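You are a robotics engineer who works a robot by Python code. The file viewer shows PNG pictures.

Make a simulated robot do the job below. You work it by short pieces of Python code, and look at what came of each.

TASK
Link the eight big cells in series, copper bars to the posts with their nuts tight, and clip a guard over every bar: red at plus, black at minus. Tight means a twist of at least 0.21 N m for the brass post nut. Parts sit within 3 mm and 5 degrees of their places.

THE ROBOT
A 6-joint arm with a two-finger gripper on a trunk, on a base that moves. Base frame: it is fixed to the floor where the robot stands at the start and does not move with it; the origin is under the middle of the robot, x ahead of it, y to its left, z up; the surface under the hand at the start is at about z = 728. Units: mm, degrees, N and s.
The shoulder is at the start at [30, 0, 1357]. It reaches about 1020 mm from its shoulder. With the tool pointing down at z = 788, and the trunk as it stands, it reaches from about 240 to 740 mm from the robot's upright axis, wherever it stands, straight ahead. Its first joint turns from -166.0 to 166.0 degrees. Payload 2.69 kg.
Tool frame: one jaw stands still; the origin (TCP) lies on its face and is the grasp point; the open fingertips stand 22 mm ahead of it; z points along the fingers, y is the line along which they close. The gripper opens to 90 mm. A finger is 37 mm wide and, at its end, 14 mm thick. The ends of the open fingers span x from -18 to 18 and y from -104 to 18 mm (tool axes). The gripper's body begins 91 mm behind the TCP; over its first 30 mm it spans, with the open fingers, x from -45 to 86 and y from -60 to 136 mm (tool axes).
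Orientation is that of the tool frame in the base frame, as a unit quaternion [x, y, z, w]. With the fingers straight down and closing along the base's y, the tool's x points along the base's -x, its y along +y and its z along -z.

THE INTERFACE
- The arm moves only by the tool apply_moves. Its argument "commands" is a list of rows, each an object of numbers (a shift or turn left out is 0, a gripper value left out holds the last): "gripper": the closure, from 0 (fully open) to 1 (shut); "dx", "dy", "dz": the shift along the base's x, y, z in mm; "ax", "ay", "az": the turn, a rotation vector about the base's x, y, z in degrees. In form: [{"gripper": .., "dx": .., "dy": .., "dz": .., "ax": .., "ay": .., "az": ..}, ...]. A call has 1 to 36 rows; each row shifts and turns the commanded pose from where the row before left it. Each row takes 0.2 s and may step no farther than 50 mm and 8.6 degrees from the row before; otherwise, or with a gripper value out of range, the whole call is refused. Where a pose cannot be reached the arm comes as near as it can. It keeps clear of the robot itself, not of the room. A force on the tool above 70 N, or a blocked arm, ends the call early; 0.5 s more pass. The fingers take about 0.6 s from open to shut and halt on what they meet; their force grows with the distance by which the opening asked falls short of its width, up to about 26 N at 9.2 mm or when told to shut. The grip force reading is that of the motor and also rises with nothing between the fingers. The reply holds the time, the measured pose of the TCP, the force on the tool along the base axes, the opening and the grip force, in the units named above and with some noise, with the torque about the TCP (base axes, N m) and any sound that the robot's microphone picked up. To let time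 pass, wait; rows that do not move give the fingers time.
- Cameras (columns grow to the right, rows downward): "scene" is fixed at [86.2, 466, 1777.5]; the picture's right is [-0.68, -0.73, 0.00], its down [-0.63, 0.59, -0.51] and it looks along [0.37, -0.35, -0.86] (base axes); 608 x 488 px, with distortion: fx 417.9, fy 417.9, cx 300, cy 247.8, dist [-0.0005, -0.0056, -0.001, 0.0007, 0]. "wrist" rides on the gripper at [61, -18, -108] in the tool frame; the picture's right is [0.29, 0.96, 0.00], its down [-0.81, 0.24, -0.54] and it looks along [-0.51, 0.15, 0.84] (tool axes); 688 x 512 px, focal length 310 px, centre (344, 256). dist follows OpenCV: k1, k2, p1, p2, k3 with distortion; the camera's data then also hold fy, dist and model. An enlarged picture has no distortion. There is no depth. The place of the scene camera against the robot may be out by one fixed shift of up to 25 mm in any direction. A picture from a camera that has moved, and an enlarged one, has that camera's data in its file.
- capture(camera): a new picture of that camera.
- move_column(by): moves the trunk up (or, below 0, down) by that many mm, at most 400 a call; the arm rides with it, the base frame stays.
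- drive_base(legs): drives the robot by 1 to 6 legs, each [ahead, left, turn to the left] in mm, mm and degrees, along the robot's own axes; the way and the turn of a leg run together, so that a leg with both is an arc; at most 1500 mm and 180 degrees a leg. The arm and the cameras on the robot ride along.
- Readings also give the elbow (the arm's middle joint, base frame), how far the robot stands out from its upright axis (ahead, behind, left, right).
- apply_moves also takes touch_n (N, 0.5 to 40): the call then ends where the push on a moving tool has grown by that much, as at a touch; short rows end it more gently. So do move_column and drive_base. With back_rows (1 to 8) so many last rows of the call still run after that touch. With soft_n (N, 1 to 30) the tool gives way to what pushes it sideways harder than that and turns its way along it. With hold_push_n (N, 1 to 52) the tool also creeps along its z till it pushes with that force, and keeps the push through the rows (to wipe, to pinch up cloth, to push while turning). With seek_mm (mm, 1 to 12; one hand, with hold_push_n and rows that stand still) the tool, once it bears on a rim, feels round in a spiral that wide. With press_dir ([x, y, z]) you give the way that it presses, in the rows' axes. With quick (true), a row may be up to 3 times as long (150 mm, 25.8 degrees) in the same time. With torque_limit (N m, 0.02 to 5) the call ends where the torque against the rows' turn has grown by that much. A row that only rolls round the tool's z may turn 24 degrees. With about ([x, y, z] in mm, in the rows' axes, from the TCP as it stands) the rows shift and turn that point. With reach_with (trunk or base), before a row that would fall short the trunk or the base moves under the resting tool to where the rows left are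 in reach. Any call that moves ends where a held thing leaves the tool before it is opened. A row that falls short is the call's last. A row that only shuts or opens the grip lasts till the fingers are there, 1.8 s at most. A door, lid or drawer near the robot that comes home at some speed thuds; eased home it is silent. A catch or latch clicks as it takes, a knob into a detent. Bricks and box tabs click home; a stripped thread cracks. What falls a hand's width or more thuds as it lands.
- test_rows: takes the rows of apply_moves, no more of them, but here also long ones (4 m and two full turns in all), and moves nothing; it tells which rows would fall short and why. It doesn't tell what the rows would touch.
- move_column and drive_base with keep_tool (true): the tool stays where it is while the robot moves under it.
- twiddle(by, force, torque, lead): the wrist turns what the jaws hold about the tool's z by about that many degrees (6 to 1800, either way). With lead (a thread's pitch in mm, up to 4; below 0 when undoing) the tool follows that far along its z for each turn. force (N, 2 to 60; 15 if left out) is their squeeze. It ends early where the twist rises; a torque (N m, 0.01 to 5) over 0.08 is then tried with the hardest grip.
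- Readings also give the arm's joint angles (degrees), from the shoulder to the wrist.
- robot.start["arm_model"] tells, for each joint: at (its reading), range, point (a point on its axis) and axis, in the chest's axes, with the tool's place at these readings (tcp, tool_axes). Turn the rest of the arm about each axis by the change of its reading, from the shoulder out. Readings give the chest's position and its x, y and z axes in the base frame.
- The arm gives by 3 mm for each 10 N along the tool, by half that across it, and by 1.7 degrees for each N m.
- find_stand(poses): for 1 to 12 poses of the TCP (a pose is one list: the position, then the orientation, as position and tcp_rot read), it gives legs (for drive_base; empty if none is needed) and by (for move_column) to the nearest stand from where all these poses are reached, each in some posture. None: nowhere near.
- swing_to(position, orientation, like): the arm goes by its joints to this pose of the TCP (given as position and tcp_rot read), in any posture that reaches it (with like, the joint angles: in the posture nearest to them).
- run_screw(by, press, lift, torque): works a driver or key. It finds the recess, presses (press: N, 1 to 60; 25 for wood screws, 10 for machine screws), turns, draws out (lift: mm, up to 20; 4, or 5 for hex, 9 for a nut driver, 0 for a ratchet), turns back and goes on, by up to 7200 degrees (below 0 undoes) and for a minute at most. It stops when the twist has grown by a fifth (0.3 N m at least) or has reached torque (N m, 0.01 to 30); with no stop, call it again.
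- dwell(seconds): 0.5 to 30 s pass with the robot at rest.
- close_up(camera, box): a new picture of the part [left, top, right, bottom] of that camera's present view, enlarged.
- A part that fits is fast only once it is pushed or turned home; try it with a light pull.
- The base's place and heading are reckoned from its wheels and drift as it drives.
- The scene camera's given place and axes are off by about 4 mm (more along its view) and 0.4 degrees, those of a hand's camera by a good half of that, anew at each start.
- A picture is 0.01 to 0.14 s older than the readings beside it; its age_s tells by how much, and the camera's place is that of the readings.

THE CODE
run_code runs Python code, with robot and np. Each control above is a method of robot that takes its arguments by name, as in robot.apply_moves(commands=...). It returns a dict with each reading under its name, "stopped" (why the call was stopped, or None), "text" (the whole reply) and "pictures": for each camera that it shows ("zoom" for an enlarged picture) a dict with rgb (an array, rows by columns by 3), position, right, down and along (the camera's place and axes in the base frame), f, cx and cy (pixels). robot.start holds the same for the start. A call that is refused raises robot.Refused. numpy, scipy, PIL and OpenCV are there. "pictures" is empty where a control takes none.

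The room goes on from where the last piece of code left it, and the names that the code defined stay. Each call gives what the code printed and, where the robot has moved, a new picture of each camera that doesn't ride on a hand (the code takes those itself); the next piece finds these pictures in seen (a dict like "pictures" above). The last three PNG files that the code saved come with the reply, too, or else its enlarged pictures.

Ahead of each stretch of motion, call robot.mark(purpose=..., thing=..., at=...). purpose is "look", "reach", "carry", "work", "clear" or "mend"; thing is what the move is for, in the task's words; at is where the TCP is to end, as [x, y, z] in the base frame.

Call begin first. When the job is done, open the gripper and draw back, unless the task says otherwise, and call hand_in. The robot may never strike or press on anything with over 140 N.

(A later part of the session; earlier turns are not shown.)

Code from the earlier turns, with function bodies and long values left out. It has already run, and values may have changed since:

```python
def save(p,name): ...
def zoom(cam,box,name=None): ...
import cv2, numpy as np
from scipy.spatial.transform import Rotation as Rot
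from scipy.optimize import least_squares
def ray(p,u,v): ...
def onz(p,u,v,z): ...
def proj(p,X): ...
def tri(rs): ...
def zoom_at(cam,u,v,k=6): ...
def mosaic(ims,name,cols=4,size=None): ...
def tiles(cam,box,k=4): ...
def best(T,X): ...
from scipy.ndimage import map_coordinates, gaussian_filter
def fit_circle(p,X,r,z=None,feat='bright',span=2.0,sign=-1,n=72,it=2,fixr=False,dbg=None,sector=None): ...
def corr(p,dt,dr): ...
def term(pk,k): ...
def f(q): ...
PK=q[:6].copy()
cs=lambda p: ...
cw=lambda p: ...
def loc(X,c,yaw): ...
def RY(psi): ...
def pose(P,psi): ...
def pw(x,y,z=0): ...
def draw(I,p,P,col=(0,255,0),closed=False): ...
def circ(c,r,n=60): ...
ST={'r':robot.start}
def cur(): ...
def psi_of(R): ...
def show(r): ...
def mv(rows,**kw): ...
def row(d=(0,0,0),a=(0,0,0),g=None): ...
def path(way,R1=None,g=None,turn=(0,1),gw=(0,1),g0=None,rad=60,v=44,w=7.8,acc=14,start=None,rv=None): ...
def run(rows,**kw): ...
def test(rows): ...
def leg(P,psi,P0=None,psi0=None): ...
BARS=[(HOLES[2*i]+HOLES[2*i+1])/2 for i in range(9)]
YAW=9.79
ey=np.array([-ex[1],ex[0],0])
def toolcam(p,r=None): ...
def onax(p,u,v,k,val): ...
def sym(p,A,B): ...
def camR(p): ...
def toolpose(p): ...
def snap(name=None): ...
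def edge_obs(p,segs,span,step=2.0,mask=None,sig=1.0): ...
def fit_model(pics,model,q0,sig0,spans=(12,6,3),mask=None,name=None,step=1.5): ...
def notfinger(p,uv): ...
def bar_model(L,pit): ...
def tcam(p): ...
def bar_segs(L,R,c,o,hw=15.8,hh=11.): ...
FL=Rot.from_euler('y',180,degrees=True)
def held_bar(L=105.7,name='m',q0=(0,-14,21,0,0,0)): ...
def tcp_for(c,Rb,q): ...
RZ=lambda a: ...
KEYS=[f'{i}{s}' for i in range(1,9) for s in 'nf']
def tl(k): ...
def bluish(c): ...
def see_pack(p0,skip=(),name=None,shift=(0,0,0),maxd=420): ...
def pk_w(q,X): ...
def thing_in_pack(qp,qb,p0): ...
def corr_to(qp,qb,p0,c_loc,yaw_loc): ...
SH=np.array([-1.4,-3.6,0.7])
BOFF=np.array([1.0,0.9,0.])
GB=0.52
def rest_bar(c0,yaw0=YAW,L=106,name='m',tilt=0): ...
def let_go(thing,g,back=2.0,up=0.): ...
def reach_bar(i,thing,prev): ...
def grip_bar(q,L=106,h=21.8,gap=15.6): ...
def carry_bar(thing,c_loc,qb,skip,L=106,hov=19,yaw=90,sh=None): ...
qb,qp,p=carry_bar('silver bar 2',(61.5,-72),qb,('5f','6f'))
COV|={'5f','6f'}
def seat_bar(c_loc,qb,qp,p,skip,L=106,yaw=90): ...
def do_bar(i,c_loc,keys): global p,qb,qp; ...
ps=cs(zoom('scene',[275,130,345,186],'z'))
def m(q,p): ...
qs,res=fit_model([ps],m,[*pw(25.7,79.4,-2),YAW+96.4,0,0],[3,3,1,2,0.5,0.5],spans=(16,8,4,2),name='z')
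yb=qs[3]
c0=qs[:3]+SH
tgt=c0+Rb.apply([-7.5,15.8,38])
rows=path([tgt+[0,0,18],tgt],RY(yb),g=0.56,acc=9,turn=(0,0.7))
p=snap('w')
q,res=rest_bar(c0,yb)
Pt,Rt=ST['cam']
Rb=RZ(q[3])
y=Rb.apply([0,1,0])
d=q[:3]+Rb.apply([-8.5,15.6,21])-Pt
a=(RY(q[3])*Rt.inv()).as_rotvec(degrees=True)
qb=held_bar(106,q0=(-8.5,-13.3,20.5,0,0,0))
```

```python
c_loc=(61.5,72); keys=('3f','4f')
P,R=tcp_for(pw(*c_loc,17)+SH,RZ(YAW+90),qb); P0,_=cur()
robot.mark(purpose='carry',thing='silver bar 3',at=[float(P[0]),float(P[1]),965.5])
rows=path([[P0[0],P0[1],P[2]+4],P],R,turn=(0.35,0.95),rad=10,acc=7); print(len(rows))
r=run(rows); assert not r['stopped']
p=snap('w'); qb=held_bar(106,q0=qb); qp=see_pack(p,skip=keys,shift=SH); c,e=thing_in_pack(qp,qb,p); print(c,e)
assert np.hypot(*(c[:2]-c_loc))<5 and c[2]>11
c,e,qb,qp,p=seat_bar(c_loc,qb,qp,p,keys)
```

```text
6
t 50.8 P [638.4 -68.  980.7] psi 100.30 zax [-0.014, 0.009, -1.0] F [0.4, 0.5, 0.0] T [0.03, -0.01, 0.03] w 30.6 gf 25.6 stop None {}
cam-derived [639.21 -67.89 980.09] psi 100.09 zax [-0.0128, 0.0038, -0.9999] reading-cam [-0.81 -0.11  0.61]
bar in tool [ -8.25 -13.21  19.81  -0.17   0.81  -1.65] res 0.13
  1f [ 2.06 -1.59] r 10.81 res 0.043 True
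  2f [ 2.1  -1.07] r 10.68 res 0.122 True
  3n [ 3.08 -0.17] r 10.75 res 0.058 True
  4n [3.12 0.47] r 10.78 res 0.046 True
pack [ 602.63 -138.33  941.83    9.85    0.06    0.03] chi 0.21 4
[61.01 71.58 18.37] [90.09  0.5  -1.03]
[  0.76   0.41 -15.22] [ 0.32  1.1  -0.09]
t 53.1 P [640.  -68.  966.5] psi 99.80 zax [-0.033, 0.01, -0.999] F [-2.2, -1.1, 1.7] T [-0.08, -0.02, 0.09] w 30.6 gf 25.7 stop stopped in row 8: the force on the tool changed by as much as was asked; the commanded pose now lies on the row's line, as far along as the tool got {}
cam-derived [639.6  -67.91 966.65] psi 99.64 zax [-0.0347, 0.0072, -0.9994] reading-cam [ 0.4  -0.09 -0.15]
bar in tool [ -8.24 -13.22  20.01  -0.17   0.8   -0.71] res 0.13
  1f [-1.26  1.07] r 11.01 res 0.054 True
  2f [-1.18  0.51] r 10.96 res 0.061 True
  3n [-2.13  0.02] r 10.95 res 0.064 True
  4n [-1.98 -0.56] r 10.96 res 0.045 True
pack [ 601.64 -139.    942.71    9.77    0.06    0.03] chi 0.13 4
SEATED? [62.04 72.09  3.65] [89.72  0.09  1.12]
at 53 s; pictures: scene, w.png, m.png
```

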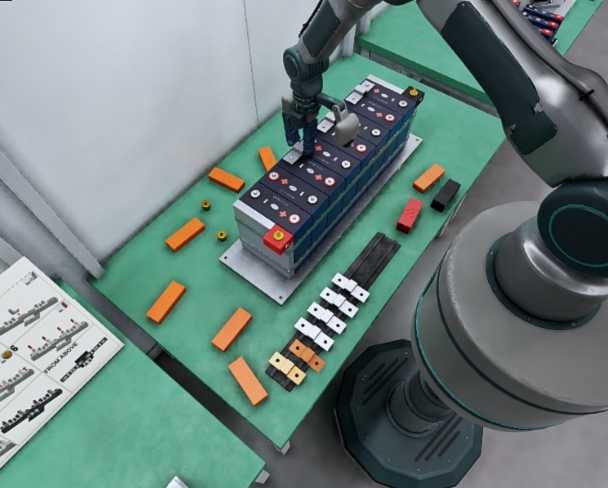

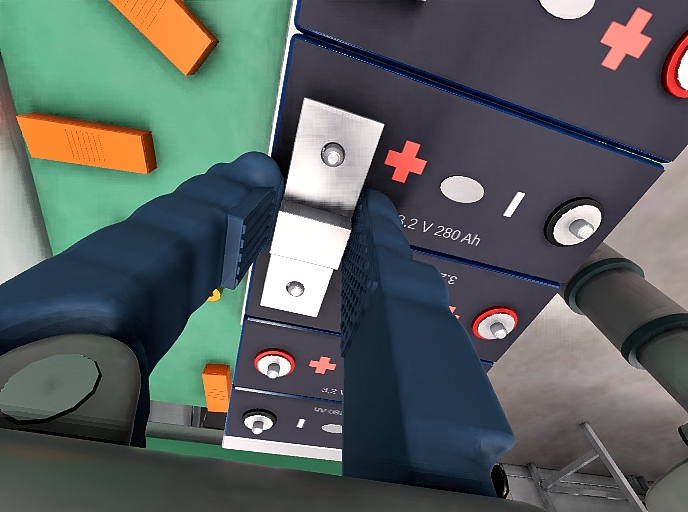

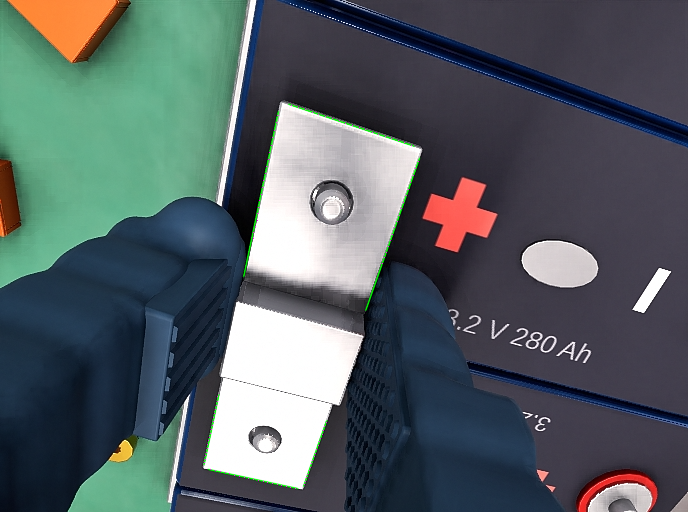

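```python
COV|={'3f','4f'}
def held_bar(L=106,name='m',q0=(0,-13.3,20.5,0,0,0)):
    p=tcam(zoom('wrist',[210,40,470,330]))
    def m(q,p):
        R=FL*Rot.from_euler('ZYX',q[3:6],degrees=True); c=np.array(q[:3]); return bar_segs(L,R,c,R.inv().apply(p['position']-c))
    q0=np.array(q0,float); q0[5]=-0.2
    q,res=fit_model([p],m,q0,[3,3,3,3,3,0.08],spans=(22,12,6,3,2),mask=notfinger,name=name)
    print('bar in tool',q,'res %.2f'%res); return q
def reach_bar(i,thing,prev,L=106,top=1022):
    rows=let_go(prev,GB); rows+=[row((0,0,8))]
    r=mv(rows); P0,Rs=cur()
    tgt=BARS[i]+BOFF+16*ey; tgt[2]=773
    robot.mark(purpose='reach',thing=thing,at=[float(tgt[0]),float(tgt[1]),755.5])
    l0=loc(P0,PK[:3],YAW); l1=loc(tgt,PK[:3],YAW)
    if l0[0]>0: way=[[P0[0],P0[1],top],[tgt[0],tgt[1],top],tgt]; rad=(35,100); turn=(0.06,0.6)
    else: way=[[P0[0],P0[1],top],pw(-190,l0[1]+np.clip(l1[1]-l0[1],-90,90),top-PK[2]),tgt+[0,0,90],tgt]; rad=(35,60,60); turn=(0.08,0.75)
    rows=path(way,RY(YAW),turn=turn,rad=rad); t=test(rows); assert 'every row' in t,t
    r=run(rows); assert not r['stopped']; snap()
    return rest_bar(BARS[i]+BOFF,L=L)
def carry_bar(thing,c_loc,qb,skip,L=106,hov=17,yaw=90,sh=None,top=1018):
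    sh=SH if sh is None else sh
    P,R=tcp_for(pw(*c_loc,hov)+sh,RZ(YAW+yaw),qb); P0,_=cur(); l0=loc(P0,PK[:3],YAW); l1=loc(P,PK[:3],YAW)
    robot.mark(purpose='carry',thing=thing,at=[float(P[0]),float(P[1]),965.5])
    if c_loc[0]>0: way=[[P0[0],P0[1],top],[P[0],P[1],top],P]; rad=(85,28); turn=(0.3,0.9)
    else: way=[P0+[0,0,90],pw(-195,l1[1]+np.clip(l0[1]-l1[1],-40,40),top-PK[2]),[P[0],P[1],top],P]; rad=(60,60,28); turn=(0.15,0.8)
    rows=path(way,R,turn=turn,rad=rad,v=38,w=6.8,acc=10); t=test(rows); assert 'every row' in t,t
    r=run(rows); p=snap('w'); assert not r['stopped']
    qb=held_bar(L,q0=qb); qp=see_pack(p,skip=skip,shift=sh); print('in pack',thing_in_pack(qp,qb,p)); return qb,qp,p
def do_bar(i,c_loc,keys):
    global qb,qp,p
    q,res=reach_bar(i,f'silver bar {i+1}',f'silver bar {i}')
    assert res<0.3 and np.linalg.norm(q[:3]-BARS[i])<5
    qb=grip_bar(q,h=21.0); assert 29<ST['r']['grip_width']<33
    qb,qp,p=carry_bar(f'silver bar {i+1}',c_loc,qb,keys)
    c,e=thing_in_pack(qp,qb,p); assert np.hypot(*(c[:2]-c_loc))<6 and c[2]>11
    c,e,qb,qp,p=seat_bar(c_loc,qb,qp,p,keys)
    ok=c[2]<4.3 and np.hypot(*(c[:2]-c_loc))<1.6
    if ok: COV.update(keys)
    return ok
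print(do_bar(3,(61.5,216),('1f','2f')))
```

```text
t 54.3 P [637.7 -67.9 975. ] psi 99.80 zax [-0.033, 0.01, -0.999] F [0.3, 1.3, 0.2] T [-0.01, 0.01, 0.01] w 43.1 gf 0.1 stop None {}
t 58.9 P [335.8  62.8 773.6] psi 9.98 zax [0.005, -0.006, -1.0] F [0.7, -0.6, -0.1] T [0.01, -0.03, 0.02] w 43.1 gf 0.0 stop None {}
cam-derived [335.56  63.38 773.07] psi 9.80 zax [-0.0008, -0.0032, -1.0] reading-cam [ 0.24 -0.58  0.53]
bar at rest [338.63  47.85 734.     9.86   0.46   0.  ] res 0.10
t 60.7 P [336.9  62.2 754.1] psi 9.98 zax [0.006, -0.001, -1.0] F [-0.3, 0.2, 1.1] T [0.02, -0.03, -0.01] w 31.2 gf 26.2 stop None {}
cam-derived [337.57  62.04 754.94] psi 9.75 zax [0.0046, 0.0025, -1.0] reading-cam [-0.67  0.16 -0.84]
bar in tool [  0.61 -13.26  20.54   0.25   0.68  -0.2 ] res 0.15
Traceback (most recent call last):
  File "code38", line 41, in <module>
    print(do_bar(3,(61.5,216),('1f','2f')))
          ~~~~~~^^^^^^^^^^^^^^^^^^^^^^^^^^
  File "code38", line 35, in do_bar
    qb,qp,p=carry_bar(f'silver bar {i+1}',c_loc,qb,keys)
            ~~~~~~~~~^^^^^^^^^^^^^^^^^^^^^^^^^^^^^^^^^^^
  File "code38", line 27, in carry_bar
    rows=path(way,R,turn=turn,rad=rad,v=38,w=6.8,acc=10); t=test(rows); assert 'every row' in t,t
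                                                                               ^^^^^^^^^^^^^^^^
AssertionError: would fall short: row 11 (row 11: the arm can't take that pose from this posture; short by 20.0 mm and 7.0 degrees; another posture of the arm reaches the last pose; with reach_with the robot looks for a place from which the rows are in reach)
at 61 s; pictures: scene, m.png
```

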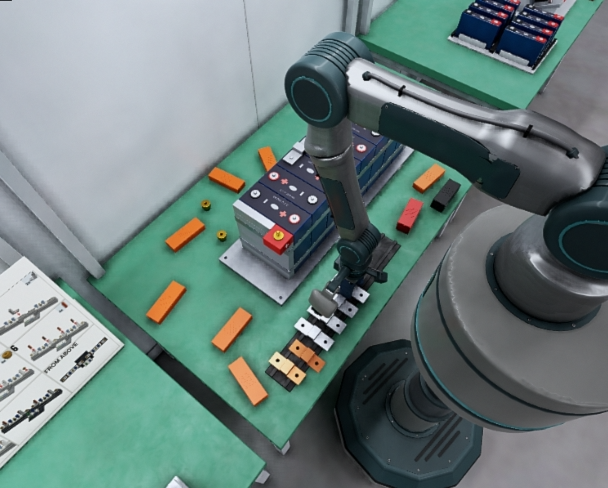

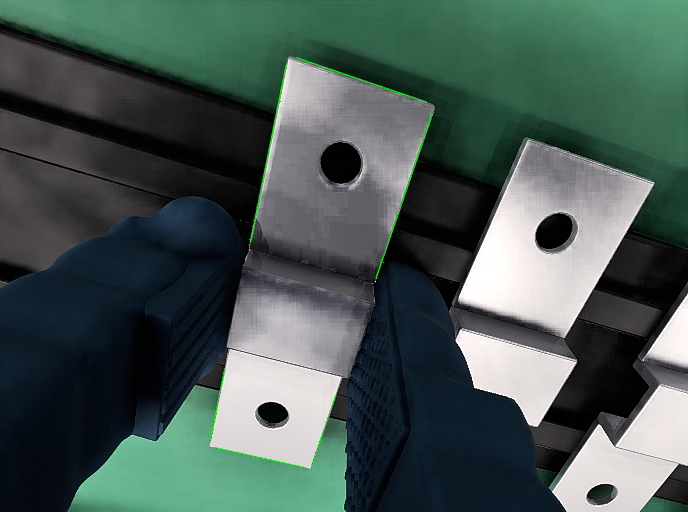

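```python
print(ST['r']['joint angles'])
c_loc=(61.5,216); P,R=tcp_for(pw(*c_loc,17)+SH,RZ(YAW+90),qb); P0,Rs=cur(); top=1018
way=[[P0[0],P0[1],top],[P[0],P[1],top],P]
rows=path(way,R,turn=(0.3,0.9),rad=(85,28),v=38,w=6.8,acc=10)
X=P0.copy();Q=Rs
for i,r_ in enumerate(rows):
    X=X+[r_['dx'],r_['dy'],r_['dz']];Q=Rot.from_rotvec([r_['ax'],r_['ay'],r_['az']],degrees=True)*Q; print(i+1,X,round(psi_of(Q),1),Q.apply([0,0,1]).round(4).tolist())
for turn in((0.3,0.9),(0.38,0.92),(0.45,0.92),(0.5,0.95),(0.1,0.8)):
    for rv in(None,[0,0,psi_of(R)-psi_of(Rs)]):
        print(turn,rv is None,test(path(way,R,turn=turn,rad=(85,28),v=38,w=6.8,acc=10,rv=rv))[:130])
```

```text
[-11.6, 84.4, 0.0, 117.0, 0.0, -21.9, 1.7]
1 [336.9   62.2  763.69] 10.0 [0.0062, -0.0015, -1.0]
2 [336.9   62.2  782.87] 10.0 [0.0062, -0.0015, -1.0]
3 [336.9   62.2  811.64] 10.0 [0.0062, -0.0015, -1.0]
4 [336.9   62.2  848.09] 10.0 [0.0062, -0.0015, -1.0]
5 [336.9   62.2  884.54] 10.0 [0.0062, -0.0015, -1.0]
6 [336.9   62.2  920.98] 11.0 [0.0062, -0.0013, -1.0]
7 [338.37  62.31 953.79] 17.4 [0.0061, 0.0001, -1.0]
8 [345.47  62.83 978.34] 23.9 [0.0059, 0.0015, -1.0]
9 [358.02  63.76 996.66] 30.5 [0.0055, 0.0028, -1.0]
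10 [ 374.61   64.99 1008.55] 37.0 [0.005, 0.0041, -1.0]
11 [ 392.9    66.34 1014.98] 43.5 [0.0044, 0.0053, -1.0]
12 [ 411.55   67.72 1017.64] 50.0 [0.0036, 0.0064, -1.0]
13 [ 430.17   69.1  1018.  ] 56.5 [0.0027, 0.0075, -1.0]
14 [ 448.88   70.48 1018.  ] 63.1 [0.0016, 0.0084, -1.0]
15 [ 468.    71.9 1018. ] 69.6 [0.0005, 0.0092, -1.0]
16 [ 487.94   73.37 1018.  ] 76.1 [-0.0007, 0.0099, -1.0]
17 [ 509.27   74.95 1018.  ] 82.6 [-0.002, 0.0104, -0.9999]
18 [ 533.08   76.71 1018.  ] 89.1 [-0.0033, 0.0108, -0.9999]
19 [ 561.88   78.84 1018.  ] 95.7 [-0.0047, 0.0111, -0.9999]
20 [ 592.09   81.07 1017.22] 99.5 [-0.0055, 0.0111, -0.9999]
21 [ 609.29   82.35 1003.61] 99.5 [-0.0055, 0.0111, -0.9999]
22 [611.54  82.51 988.53] 99.5 [-0.0055, 0.0111, -0.9999]
23 [611.54  82.51 980.86] 99.5 [-0.0055, 0.0111, -0.9999]
(0.3, 0.9) True would fall short: row 11 (row 11: the arm can't take that pose from this posture; short by 20.0 mm and 7.0 degrees; another postur
(0.3, 0.9) False every row is in reach
(0.38, 0.92) True every row is in reach
(0.38, 0.92) False every row is in reach
(0.45, 0.92) True every row is in reach
(0.45, 0.92) False every row is in reach
(0.5, 0.95) True every row is in reach
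(0.5, 0.95) False every row is in reach
(0.1, 0.8) True would fall short: row 11 (row 11: the arm can't take that pose from this posture; short by 9.0 mm and 3.0 degrees; another posture
(0.1, 0.8) False every row is in reach
at 61 s; pictures: scene
```

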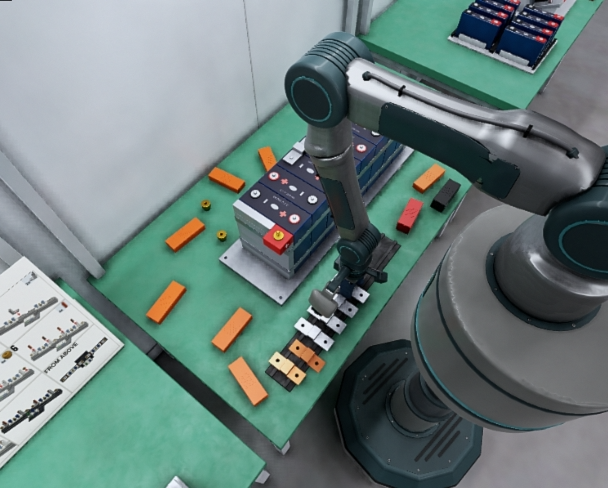

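```python
def upath(way,psi,g=None,g0=None,gw=(0,1),start=None,level=True,dpsi=None,**kw):
    """upright hand: a pure turn about the vertical; any lean is taken out in the first rows"""
    P0,Rs=start if start is not None else cur()
    if dpsi is None: dpsi=psi-psi_of(Rs); dpsi=(dpsi+180)%360-180
    rows=path(way,None,g=g,g0=g0,gw=gw,start=(P0,Rs),rv=[0,0,dpsi],**kw)
    if level:
        z=Rs.apply([0,0,1]); t=np.degrees(np.cross(z,[0,0,-1.])); n=min(3,len(rows))
        if np.linalg.norm(t)>0.3:
            for r_ in rows[:n]: r_['ax']+=float(t[0]/n); r_['ay']+=float(t[1]/n)
    return rows
def checked(make):
    for k,tw in enumerate((0,0.06,0.12,-0.08,0.18)):
        rows=make(tw); t=test(rows[:36])
        if 'every row' in t: return rows
        print('retry:',t[:120])
    raise RuntimeError(t)
def reach_bar(i,thing,prev,L=106,top=1022):
    rows=let_go(prev,GB); rows+=[row((0,0,8))]
    r=mv(rows); P0,Rs=cur()
    tgt=BARS[i]+BOFF+16*ey; tgt[2]=773
    robot.mark(purpose='reach',thing=thing,at=[float(tgt[0]),float(tgt[1]),755.5])
    l0=loc(P0,PK[:3],YAW); l1=loc(tgt,PK[:3],YAW)
    if l0[0]>0: way=[[P0[0],P0[1],top],[tgt[0],tgt[1],top],tgt]; rad=(35,100); turn=(0.06,0.6)
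    else: way=[[P0[0],P0[1],top],pw(-190,l0[1]+np.clip(l1[1]-l0[1],-90,90),top-PK[2]),tgt+[0,0,90],tgt]; rad=(35,60,60); turn=(0.08,0.72)
    rows=checked(lambda tw:upath(way,YAW,turn=(turn[0],turn[1]+tw),rad=rad))
    r=run(rows); assert not r['stopped']; snap()
    return rest_bar(BARS[i]+BOFF,L=L)
def carry_bar(thing,c_loc,qb,skip,L=106,hov=17,yaw=90,sh=None,top=1018):
    sh=SH if sh is None else sh
    R=RY(YAW+yaw-qb[3]); P=pw(*c_loc,hov)+sh-R.apply(qb[:3]); P0,_=cur(); l0=loc(P0,PK[:3],YAW); l1=loc(P,PK[:3],YAW)
    robot.mark(purpose='carry',thing=thing,at=[float(P[0]),float(P[1]),965.5])
    if c_loc[0]>0: way=[[P0[0],P0[1],top],[P[0],P[1],top],P]; rad=(85,28); turn=(0.34,0.9)
    else: way=[P0+[0,0,90],pw(-195,l1[1]+np.clip(l0[1]-l1[1],-40,40),top-PK[2]),[P[0],P[1],top],P]; rad=(60,60,28); turn=(0.15,0.82)
    rows=checked(lambda tw:upath(way,psi_of(R),turn=(turn[0]+tw,turn[1]),rad=rad,v=38,w=6.8,acc=10))
    r=run(rows); p=snap('w'); assert not r['stopped']
    qb=held_bar(L,q0=qb); qp=see_pack(p,skip=skip,shift=sh); print('in pack',thing_in_pack(qp,qb,p)); return qb,qp,p
def put_bar(thing,c_loc,keys,L=106):
    global qb,qp,p
    qb,qp,p=carry_bar(thing,c_loc,qb,keys,L=L)
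    c,e=thing_in_pack(qp,qb,p); assert np.hypot(*(c[:2]-c_loc))<6 and c[2]>11
    c,e,qb,qp,p=seat_bar(c_loc,qb,qp,p,keys,L=L)
    ok=c[2]<4.3 and np.hypot(*(c[:2]-c_loc))<1.6
    if ok: COV.update(keys)
    return ok
print(put_bar('silver bar 4',(61.5,216),('1f','2f')))
```

```text
t 65.9 P [611.5  83.1 980.3] psi 99.41 zax [-0.001, -0.007, -1.0] F [0.0, 0.2, -0.9] T [-0.02, -0.01, 0.02] w 31.2 gf 25.7 stop None {}
cam-derived [610.27  83.22 980.96] psi 99.26 zax [-0.0014, -0.0119, -0.9999] reading-cam [ 1.23 -0.12 -0.66]
bar in tool [  0.54 -13.21  20.36   0.31   1.19  -0.2 ] res 0.14
  1n [ 0.76 -0.58] r 10.85 res 0.052 True
  2n [ 0.85 -0.57] r 10.88 res 0.049 True
pack [ 601.73 -139.46  943.2     9.85   -0.      0.02] chi 0.07 2
in pack (array([ 59.64, 217.03,  17.3 ]), array([89.72,  1.87, -0.01]))
[  2.13  -1.41 -14.28] [1.84 0.32 0.28]
t 68.5 P [614.1  80.8 967. ] psi 99.82 zax [-0.005, 0.019, -1.0] F [-1.0, 1.3, 1.5] T [-0.07, -0.01, 0.0] w 31.2 gf 25.3 stop stopped in row 8: the force on the tool changed by as much as was asked; the commanded pose now lies on the row's line, as far along as the tool got {}
cam-derived [612.07  82.99 967.22] psi 99.71 zax [-0.0047, 0.0186, -0.9998] reading-cam [ 2.03 -2.19 -0.22]
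bar in tool [  0.43 -13.22  20.32   0.29   1.09  -0.2 ] res 0.16
  1n [-1.    1.43] r 10.88 res 0.067 True
  2n [-0.78  1.37] r 10.88 res 0.048 True
pack [ 601.4  -137.89  943.21    9.91    0.      0.03] chi 0.11 2
SEATED? [ 61.72 215.67   3.54] [90.09  0.02 -0.12]
True
at 68 s; pictures: scene, w.png, m.png
```

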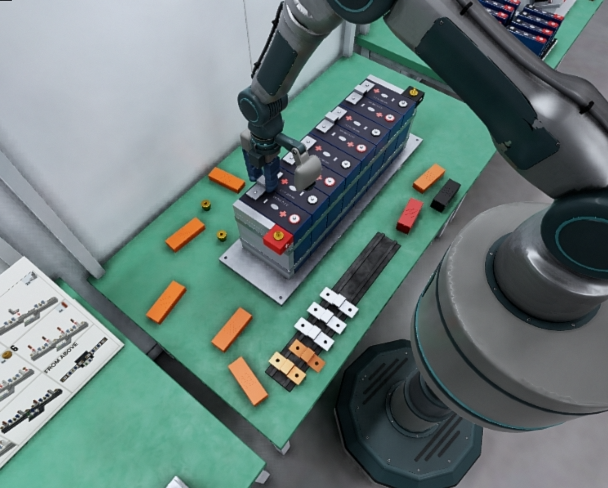

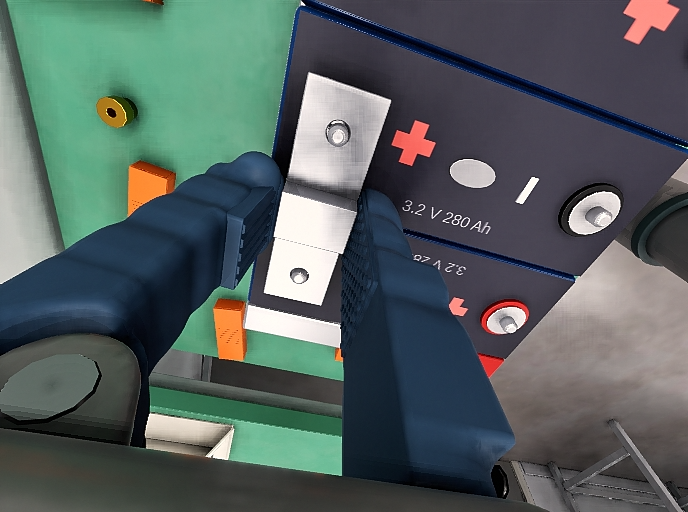

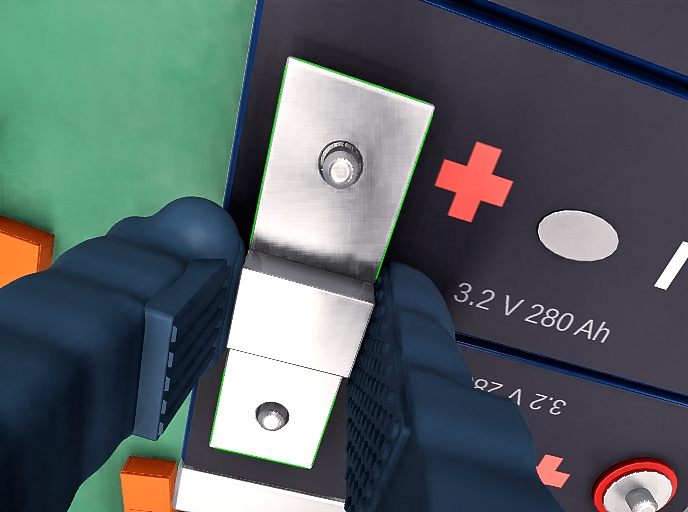

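```python
pm=zoom('wrist',[380,80,640,270],'f1')
Rp=Rot.from_euler('ZYX',qp[3:6],degrees=True)
def to_loc(p,uv,z):
    o,d=ray(p,*uv); o=Rp.inv().apply(o-qp[:3]); d=Rp.inv().apply(d); return o+d*(z-o[2])/d[2]
I=pm['rgb'].astype(float)
for nm,M in(('cross',(I[...,0]-I[...,2])>70),('white',I.min(2)>140)):
    cs_,_=cv2.findContours(M.astype(np.uint8),cv2.RETR_EXTERNAL,cv2.CHAIN_APPROX_NONE)
    for c_ in cs_:
        if cv2.contourArea(c_)<800: continue
        for z in(-4,-5,-6):
            Lc=np.array([to_loc(pm,uv,z) for uv in c_[::2,0]]); print(nm,z,'mid',(Lc.min(0)+Lc.max(0))/2,'size',np.ptp(Lc,axis=0))
        if nm=='cross':
            ap=cv2.approxPolyDP(c_,3,True)[:,0]; print(np.array([to_loc(pm,uv,-5)[:2] for uv in ap]))
TN=zoom_at('wrist',116,111,6); save(TN,'z.png')
```

```text
cross -4 mid [ 29.91 175.86  -4.  ] size [17.66 17.59  0.  ]
cross -5 mid [ 29.63 176.04  -5.  ] size [17.79 17.72  0.  ]
cross -6 mid [ 29.36 176.21  -6.  ] size [17.92 17.85  0.  ]
[[ 32.42 167.19]
 [ 32.97 172.85]
 [ 38.44 173.09]
 [ 38.53 178.81]
 [ 33.   179.26]
 [ 32.67 184.72]
 [ 26.9  184.88]
 [ 26.35 179.25]
 [ 20.91 179.13]
 [ 20.77 173.14]
 [ 26.34 172.74]
 [ 26.68 167.27]]
white -4 mid [-98.8  200.12  -4.  ] size [27.86 20.6   0.  ]
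white -5 mid [-100.03  200.48   -5.  ] size [28.07 20.76  0.  ]
white -6 mid [-101.26  200.83   -6.  ] size [28.28 20.91  0.  ]
white -4 mid [-65.3  180.84  -4.  ] size [22.66 22.52  0.  ]
white -5 mid [-66.28 181.05  -5.  ] size [22.83 22.68  0.  ]
white -6 mid [-67.25 181.26  -6.  ] size [23.   22.85  0.  ]
white -4 mid [-27.97 180.02  -4.  ] size [ 3.8  12.73  0.  ]
white -5 mid [-28.67 180.22  -5.  ] size [ 3.83 12.83  0.  ]
white -6 mid [-29.37 180.42  -6.  ] size [ 3.86 12.92  0.  ]
white -4 mid [ -0.4  180.15  -4.  ] size [21.47 11.86  0.  ]
white -5 mid [ -0.9  180.35  -5.  ] size [21.63 11.95  0.  ]
white -6 mid [ -1.4  180.55  -6.  ] size [21.79 12.04  0.  ]
white -4 mid [ 47.13 169.53  -4.  ] size [ 4.89 13.24  0.  ]
white -5 mid [ 46.98 169.66  -5.  ] size [ 4.93 13.34  0.  ]
white -6 mid [ 46.84 169.78  -6.  ] size [ 4.97 13.44  0.  ]
at 68 s; pictures: f1.png, z.png
```

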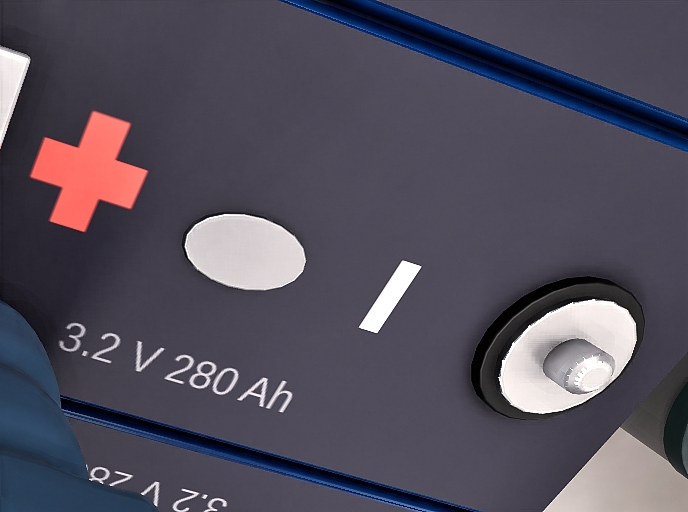

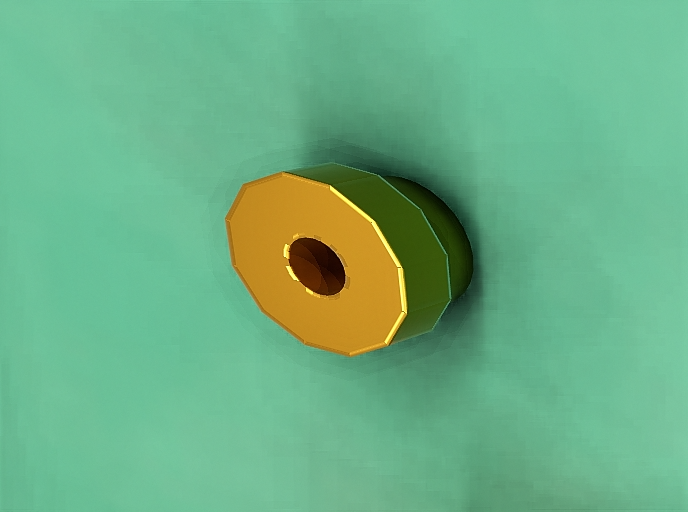

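```python
def mark_loc(i,kind):
    s=1 if i%2==0 else -1; y=(4.5-i)*72
    return np.array({'x':[29.9*s,y-4.1*s,-4],'m':[-28*s,y,-4],'v':[0,y,-3.3]}[kind])
AREA={'x':176,'m':46,'v':200}
def find_mark(p,X,kind,yaw,dbg=None):
    h={'x':13,'m':11,'v':15}[kind]; X=np.array(X,float)
    for it in range(2):
        s=np.arange(-h-2,h+2.01,0.15); gx,gy=np.meshgrid(s,s); G=X+RZ(yaw).apply(np.stack([gx,gy,0*gx],-1).reshape(-1,3))
        uv=proj(p,G); H_,W_=p['rgb'].shape[:2]
        V=np.stack([map_coordinates(p['rgb'][...,c].astype(float),[uv[:,1],uv[:,0]],order=1,mode='nearest') for c in range(3)],-1).reshape(*gx.shape,3)
        F=V[...,0]-V[...,2] if kind=='x' else V.min(2)
        lo,hi=np.percentile(F,30),np.percentile(F,97)
        if hi-lo<45: return None
        n,lab,st,ce=cv2.connectedComponentsWithStats((F>(lo+hi)/2).astype(np.uint8))
        cand=[j for j in range(1,n) if st[j,4]*0.0225>0.5*AREA[kind]]
        if not cand: return None
        j=min(cand,key=lambda j:np.hypot(*(ce[j]-len(s)/2))); c=s[0]+ce[j]*0.15; area=st[j,4]*0.0225
        X=X+RZ(yaw).apply([c[0],c[1],0])
    size=st[j,2:4]*0.15
    if dbg is not None: dbg.append(cv2.resize(V.astype(np.uint8),(160,160)))
    want={'x':(17.7,17.7),'m':(3.8,12.7),'v':(21.5,11.9)}[kind]
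    if abs(area/AREA[kind]-1)>0.13 or np.abs(size-want).max()>1.0: return None
    return X,area
def see_pack(p0,skip=(),name=None,shift=(0,0,0),maxd=330,verbose=False,pk=None):
    O=[];dbg=[]; shift=np.array(shift,float)
    def inview(X,r):
        if (X-p0['position'])@p0['along']<30 or np.linalg.norm(X-p0['position'])>maxd: return None
        uv=proj(p0,circ(X,r,16))
        if uv[:,0].min()<2 or uv[:,0].max()>686 or uv[:,1].min()<2 or uv[:,1].max()>510: return None
        u,v=proj(p0,X); return u,v,max(np.ptp(uv[:,0]),np.ptp(uv[:,1]))
    for k in KEYS:
        if k in skip or k in COV: continue
        X=pw(*tl(k))+shift; iv=inview(X,12)
        if iv is None: continue
        u,v,sz=iv; patch=p0['rgb'][max(0,int(v)-7):int(v)+8,max(0,int(u)-7):int(u)+8].min(2)
        if (patch>120).mean()<0.12: continue
        p=zoom_at('wrist',u,v,min(5,512/(sz*2.4)))
        Y,r_,res=fit_circle(p,X,10.9,span=5,it=4,dbg=dbg)
        if res<0.13 and abs(r_-10.9)<0.45: O.append((k,p,proj(p,Y),tl(k)))
    for i in range(1,9):
        for kind in'xmv':
            Xl=mark_loc(i,kind); X=pw(*Xl)+shift; iv=inview(X,9)
            if iv is None: continue
            u,v,sz=iv; pa=p0['rgb'][max(0,int(v)-9):int(v)+10,max(0,int(u)-9):int(u)+10].astype(float)
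            if (pa[...,0]>130).mean()<0.04: continue
            p=zoom_at('wrist',u,v,min(4,512/(sz*3)))
            o=find_mark(p,X,kind,PK[3],dbg)
            if o is not None: O.append((kind+str(i),p,proj(p,o[0]),Xl))
    def f(q):
        R=Rot.from_euler('ZYX',q[3:6],degrees=True); r=[]
        for k,p,uv,Xl in O:
            X=q[:3]+R.apply(Xl); dist=np.linalg.norm(X-p['position'])
            r+=list((proj(p,X)-uv)/p['f']/(0.0005+0.08/dist))
        return np.r_[r,(q[:3]-PK[:3]-shift)/[6,6,2.5],(q[3]-PK[3])/0.6,q[4:6]/0.25]
    s=least_squares(f,[*(PK[:3]+shift),PK[3],0,0]); s=least_squares(f,s.x,loss='cauchy',f_scale=1.5); q=s.x
    print('pack',q,'chi',np.sqrt((s.fun**2).mean()).round(2),[o[0] for o in O])
    if verbose: print(s.fun[:2*len(O)].reshape(-1,2))
    if name and dbg: mosaic(dbg,name,6)
    return q
q2=see_pack(p,shift=qp[:3]-PK[:3],name='m',verbose=True); print(thing_in_pack(q2,qb,p))
```

```text
pack [ 601.29 -137.9   943.11    9.9     0.01    0.05] chi 0.11 ['1n', '2n', 'x2', 'm2', 'v2']
[[-0.09 -0.08]
 [-0.03  0.14]
 [-0.09  0.13]
 [ 0.22 -0.14]
 [-0.03 -0.06]]
(array([ 61.77, 215.68,   3.58]), array([90.11,  0.04, -0.13]))
at 68 s; pictures: m.png
```

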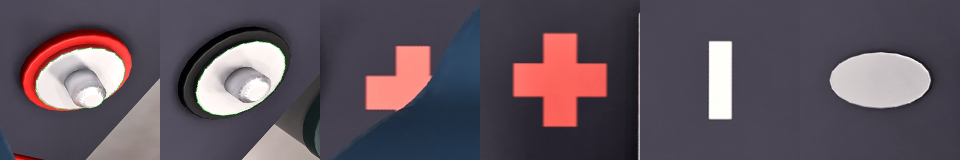

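```python
def do_bar(i,c_loc,keys):
    global qb
    q,res=reach_bar(i,f'silver bar {i+1}',f'silver bar {i}')
    assert res<0.3 and np.linalg.norm(q[:3]-BARS[i])<5
    qb=grip_bar(q,h=21.0); assert 29<ST['r']['grip_width']<33
    return put_bar(f'silver bar {i+1}',c_loc,keys)
print(do_bar(4,(-61.5,-144),('6n','7n')))
```

```text
t 69.7 P [610.8  82.1 974.7] psi 99.81 zax [-0.012, 0.026, -1.0] F [0.5, 1.3, 0.4] T [0.01, 0.03, 0.0] w 43.1 gf 0.0 stop None {}
t 74.5 P [326.4 117.6 772.6] psi 9.76 zax [-0.001, -0.008, -1.0] F [-0.4, 1.6, -0.9] T [0.01, -0.01, 0.02] w 43.1 gf 0.0 stop None {}
cam-derived [326.13 118.04 774.03] psi 9.58 zax [-0.0039, -0.0052, -1.0] reading-cam [ 0.27 -0.44 -1.43]
bar at rest [329.55 101.85 735.07   9.82   0.49  -0.01] res 0.11
t 76.3 P [326.6 115.3 754.9] psi 10.21 zax [0.002, -0.002, -1.0] F [-0.1, -0.7, 0.4] T [0.02, -0.07, 0.01] w 31.2 gf 26.0 stop None {}
cam-derived [325.74 114.38 754.78] psi 10.18 zax [0.0008, -0.0021, -1.0] reading-cam [0.86 0.92 0.12]
bar in tool [  0.19 -13.24  21.14  -0.16   0.56  -0.2 ] res 0.11
retry: would fall short: row 13 (row 13: the arm can't take that pose from this posture; short by 11.0 mm and 3.0 degrees; anot
retry: would fall short: row 14, 18, 20 (row 14: the arm can't take that pose from this posture; short by 23.0 mm and 6.0 degre
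t 80.3 P [ 393.6 -141.9  959.7] psi 57.80 zax [0.004, 0.0, -1.0] F [0.9, 0.4, 0.3] T [-0.03, 0.04, 0.02] w 31.2 gf 25.8 stop None {}
cam-derived [ 391.85 -140.68  959.49] psi 57.86 zax [0.0059, -0.0019, -1.0] reading-cam [ 1.75 -1.22  0.21]
bar in tool [ -0.25 -13.1   21.98  -0.17   0.01  -0.2 ] res 0.20
pack [ 600.66 -136.1   943.55    9.92    0.04   -0.01] chi 0.16 ['2n', '3n', 'm2', 'x3']
in pack (array([-196.46,   22.82,   -6.09]), array([47.77, -0.11, -0.56]))
Traceback (most recent call last):
  File "code43", line 8, in <module>
    print(do_bar(4,(-61.5,-144),('6n','7n')))
          ~~~~~~^^^^^^^^^^^^^^^^^^^^^^^^^^^^
  File "code43", line 7, in do_bar
    return put_bar(f'silver bar {i+1}',c_loc,keys)
  File "code40", line 41, in put_bar
    c,e=thing_in_pack(qp,qb,p); assert np.hypot(*(c[:2]-c_loc))<6 and c[2]>11
                                       ^^^^^^^^^^^^^^^^^^^^^^^^^^^^^^^^^^^^^^
AssertionError
at 80 s; pictures: scene, w.png, m.png
```

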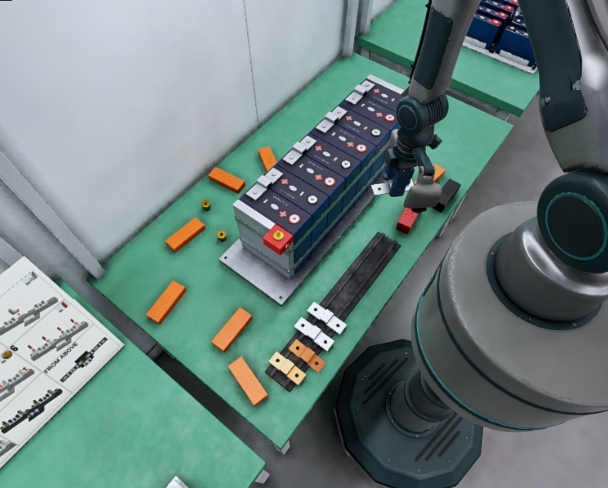

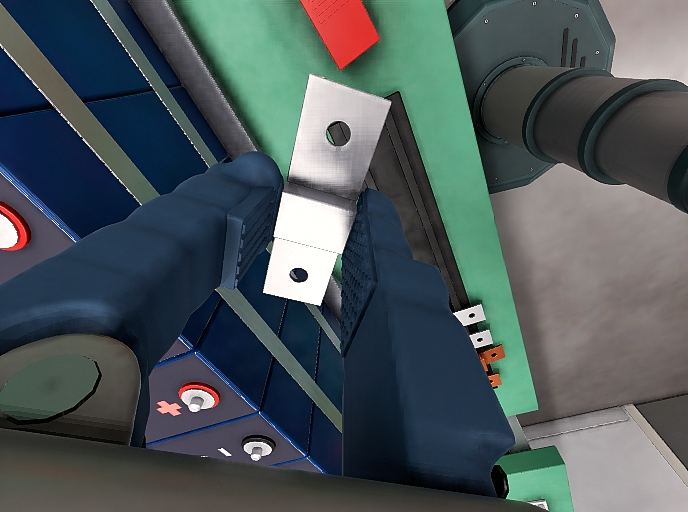

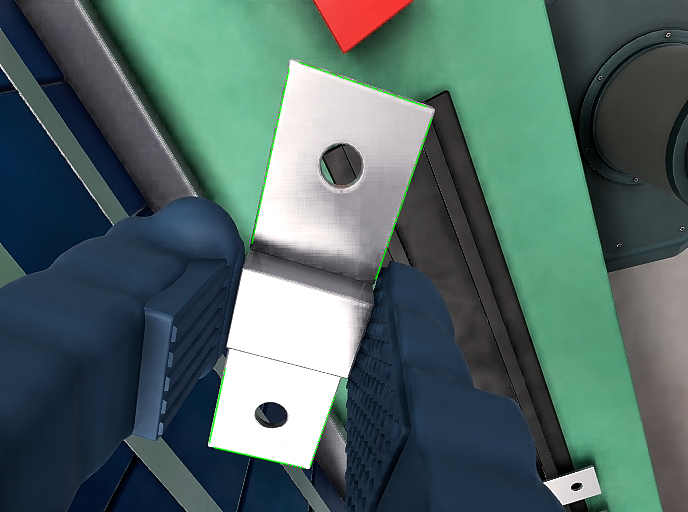

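```python
print(ST['r']['text']); print([k for k in ST['r']])
for i in range(2): held_bar(106,q0=qb)
```

```text
t: 80.3
position: [393.6, -141.9, 959.7]
tcp_rot: [-0.483, 0.875, -0.001, 0.002]
wrist_force: [0.9, 0.4, 0.3]
wrist_torque: [-0.03, 0.04, 0.02]
grip_width: 31.2
gripper_force: 25.8
joint angles: [21.3, 52.4, 0.0, 127.8, -14.1, -0.7, -65.2]
elbow: [352.9, -126.8, 1571.9]
out of reach, approached as far as the arm can: row 14 (row 14: the arm can't take that pose from this posture; short by 11.0 mm and 3.0 degrees)
joints allow a turn about the tool's z of: [360.0, -250.0]
trunk travel left (down, up): [-425.0, 115.0]
robot x, y, heading: [-1.2, 0.1, -0.1]
stands out: [460.0, 270.0, 270.0, 270.0]
chest position: [3.7, -1.9, 1355.8]
chest axes: [[1.0, 0.0, -0.0029], [0.0, 1.0, 0.001], [0.0029, -0.001, 1.0]]
['stopped', 'text', 't', 'position', 'tcp_rot', 'wrist_force', 'wrist_torque', 'grip_width', 'gripper_force', 'joint angles', 'elbow', 'out of reach, approached as far as the arm can', "joints allow a turn about the tool's z of", 'trunk travel left (down, up)', 'robot x, y, heading', 'stands out', 'chest position', 'chest axes', 'pictures']
bar in tool [ -0.23 -13.11  21.91  -0.16   0.    -0.2 ] res 0.18
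bar in tool [ -0.24 -13.11  21.94  -0.17  -0.02  -0.2 ] res 0.19
at 80 s; pictures: m.png
```

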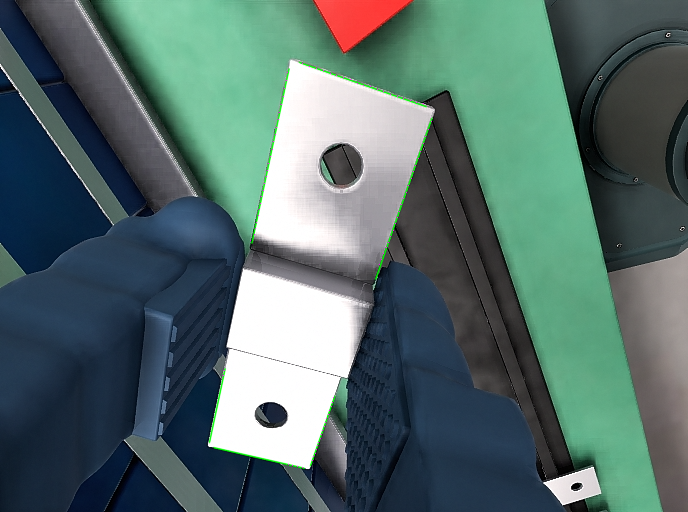

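```python
AM=robot.start['arm_model']
def fk(j):
    X=np.array(AM['tcp'],float); R=Rot.from_matrix(np.array(AM['tool_axes']).T)
    for i in range(6,-1,-1):
        ax=np.array(AM['axis'][i],float)
        if not ax.any(): continue
        Q=Rot.from_rotvec(ax/np.linalg.norm(ax)*np.radians(j[i]-AM['at'][i])); c=np.array(AM['point'][i]); X=c+Q.apply(X-c); R=Q*R
    return X,R
AX1=np.array(AM['axis'][0]); AX1/=np.linalg.norm(AX1)
def lean_fix():
    """the small turn (deg, base axes) that sets the hand along joint 1's axis, from the joint readings"""
    j=ST['r']['joint angles']; X,R=fk(j); return np.degrees(np.cross(R.apply([0,0,1]),AX1))
def j6_of(P):
    c=np.array(ST['r']['chest position']); h=np.radians(ST['r']['robot x, y, heading'][2]); sh=c+27*np.array([np.cos(h),np.sin(h),0])
    rho=np.hypot(*(np.array(P)-sh)[:2]); dz=P[2]+238-sh[2]; D=np.hypot(rho,dz); a,b=407.5,376.5
    A=np.arccos(np.clip((b*b+D*D-a*a)/(2*b*D),-1,1)); fore=np.arctan2(dz,rho)-A
    return np.degrees(fore)+90-6.6
print(fk(ST['r']['joint angles'])[0]+ST['r']['chest position'],lean_fix(),j6_of(cur()[0]))
for X_ in([336.9,62.2,754.1],[624.1,-58.8,1023.9],[438.5,-212.8,1204.9]): print(j6_of(X_))
def j6s(rows,P0=None):
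    X=cur()[0] if P0 is None else np.array(P0,float); out=[]
    for r_ in rows: X=X+[r_['dx'],r_['dy'],r_['dz']]; out.append(j6_of(X))
    return np.array(out)
c_loc=(-61.5,-144); keys=('6n','7n'); qb=np.array([0.1,-13.2,21.3,-0.16,0.4,-0.2])
R=RY(YAW+90-qb[3]); P=pw(*c_loc,17)+SH-R.apply(qb[:3]); P0,Rs=cur()
first=row([22,-9,24],lean_fix()); P1=P0+[22,-9,24]
rows=[first]+upath([pw(-150,-70,1018-PK[2]),[P[0],P[1],1018],P],psi_of(R),start=(P1,Rs),level=False,turn=(0,0.75),rad=(40,28),v=38,w=6.8,acc=30)
print(j6s(rows),test(rows)); print([np.round([r_['dx'],r_['dy'],r_['dz'],r_['az']],1).tolist() for r_ in rows])
```

```text
[ 391.01 -140.25  961.2 ] [ 0.02  0.52 -0.  ] 0.010680298150186118
-21.160398828998616
32.86001294077894
37.61124048997833
[ 5.53  9.12 12.53 15.45 18.24 21.07 24.17 28.32 31.2  30.05] every row is in reach
[[22.0, -9.0, 24.0, -0.0], [13.5, -21.0, 9.1, 4.6], [12.9, -20.1, 8.7, 6.3], [11.5, -17.1, 7.1, 6.3], [12.8, -15.6, 5.1, 6.3], [15.0, -15.0, 3.2, 6.3], [18.8, -15.3, 1.1, 6.3], [26.1, -19.4, 0.0, 5.9], [23.7, -17.7, -14.4, 0.0], [1.8, -1.4, -22.1, 0.0]]
at 80 s; pictures: scene
```

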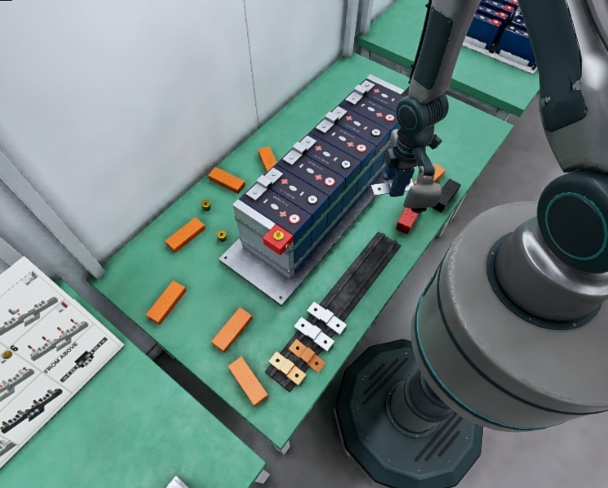

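```python
rows=[first]+upath([pw(-150,-70,1018-PK[2]),[P[0],P[1],1018],P],psi_of(R),start=(P1,Rs),level=False,turn=(0,0.75),rad=(40,28),v=38,w=6.8,acc=14)
assert 'every row' in test(rows)
def short(r): return [k for k in r if k.startswith('out of reach')]
robot.mark(purpose='carry',thing='silver bar 5',at=[float(P[0]),float(P[1]),965.5])
r=run(rows); print(r['joint angles'],short(r)); p=snap('w'); assert not r['stopped'] and not short(r)
qb=held_bar(106,q0=qb); qp=see_pack(p,skip=keys,shift=SH); c,e=thing_in_pack(qp,qb,p); print(c,e)
assert np.hypot(*(c[:2]-c_loc))<6 and c[2]>11
c,e,qb,qp,p=seat_bar(c_loc,qb,qp,p,keys)
```

```text
t 83.4 P [ 550.2 -291.3  981. ] psi 99.82 zax [-0.001, -0.004, -1.0] F [0.0, 1.3, -0.7] T [-0.01, -0.03, 0.0] w 31.2 gf 25.4 stop None {}
[29.2, 59.8, 0.0, 90.3, -0.5, 29.6, -128.7] []
cam-derived [ 548.75 -291.63  981.01] psi 99.90 zax [-0.0031, -0.0067, -1.0] reading-cam [ 1.45  0.33 -0.01]
bar in tool [  0.14 -13.22  20.97  -0.1    0.72  -0.2 ] res 0.14
pack [ 600.14 -138.6   942.94    9.95    0.03    0.05] chi 0.88 ['4n', '5n', 'm4', 'v4', 'x5', 'x6', 'x7', 'm7', 'v7']
[ -63.94 -142.11   17.14] [89.85  1.12  0.01]
[  2.79  -1.87 -14.14] [1.1  0.18 0.15]
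t 85.7 P [ 553.7 -294.2  967.5] psi 99.98 zax [-0.002, 0.01, -1.0] F [-0.3, 0.6, -0.9] T [-0.03, -0.02, 0.05] w 31.2 gf 26.8 stop stopped in row 8: the force on the tool changed by as much as was asked; the commanded pose now lies on the row's line, as far along as the tool got {}
cam-derived [ 552.58 -292.4   966.87] psi 99.82 zax [-0.0036, 0.0099, -0.9999] reading-cam [ 1.12 -1.8   0.63]
bar in tool [  0.04 -13.21  21.03  -0.07   0.77  -0.2 ] res 0.13
pack [ 600.94 -137.33  942.56    9.8     0.04    0.1 ] chi 0.2 ['4n', '5n', 'm4', 'v4', 'x5', 'x7', 'm7', 'v7']
SEATED? [ -60.87 -144.39    3.47] [89.95  0.27 -0.13]
at 86 s; pictures: scene, w.png, m.png
```

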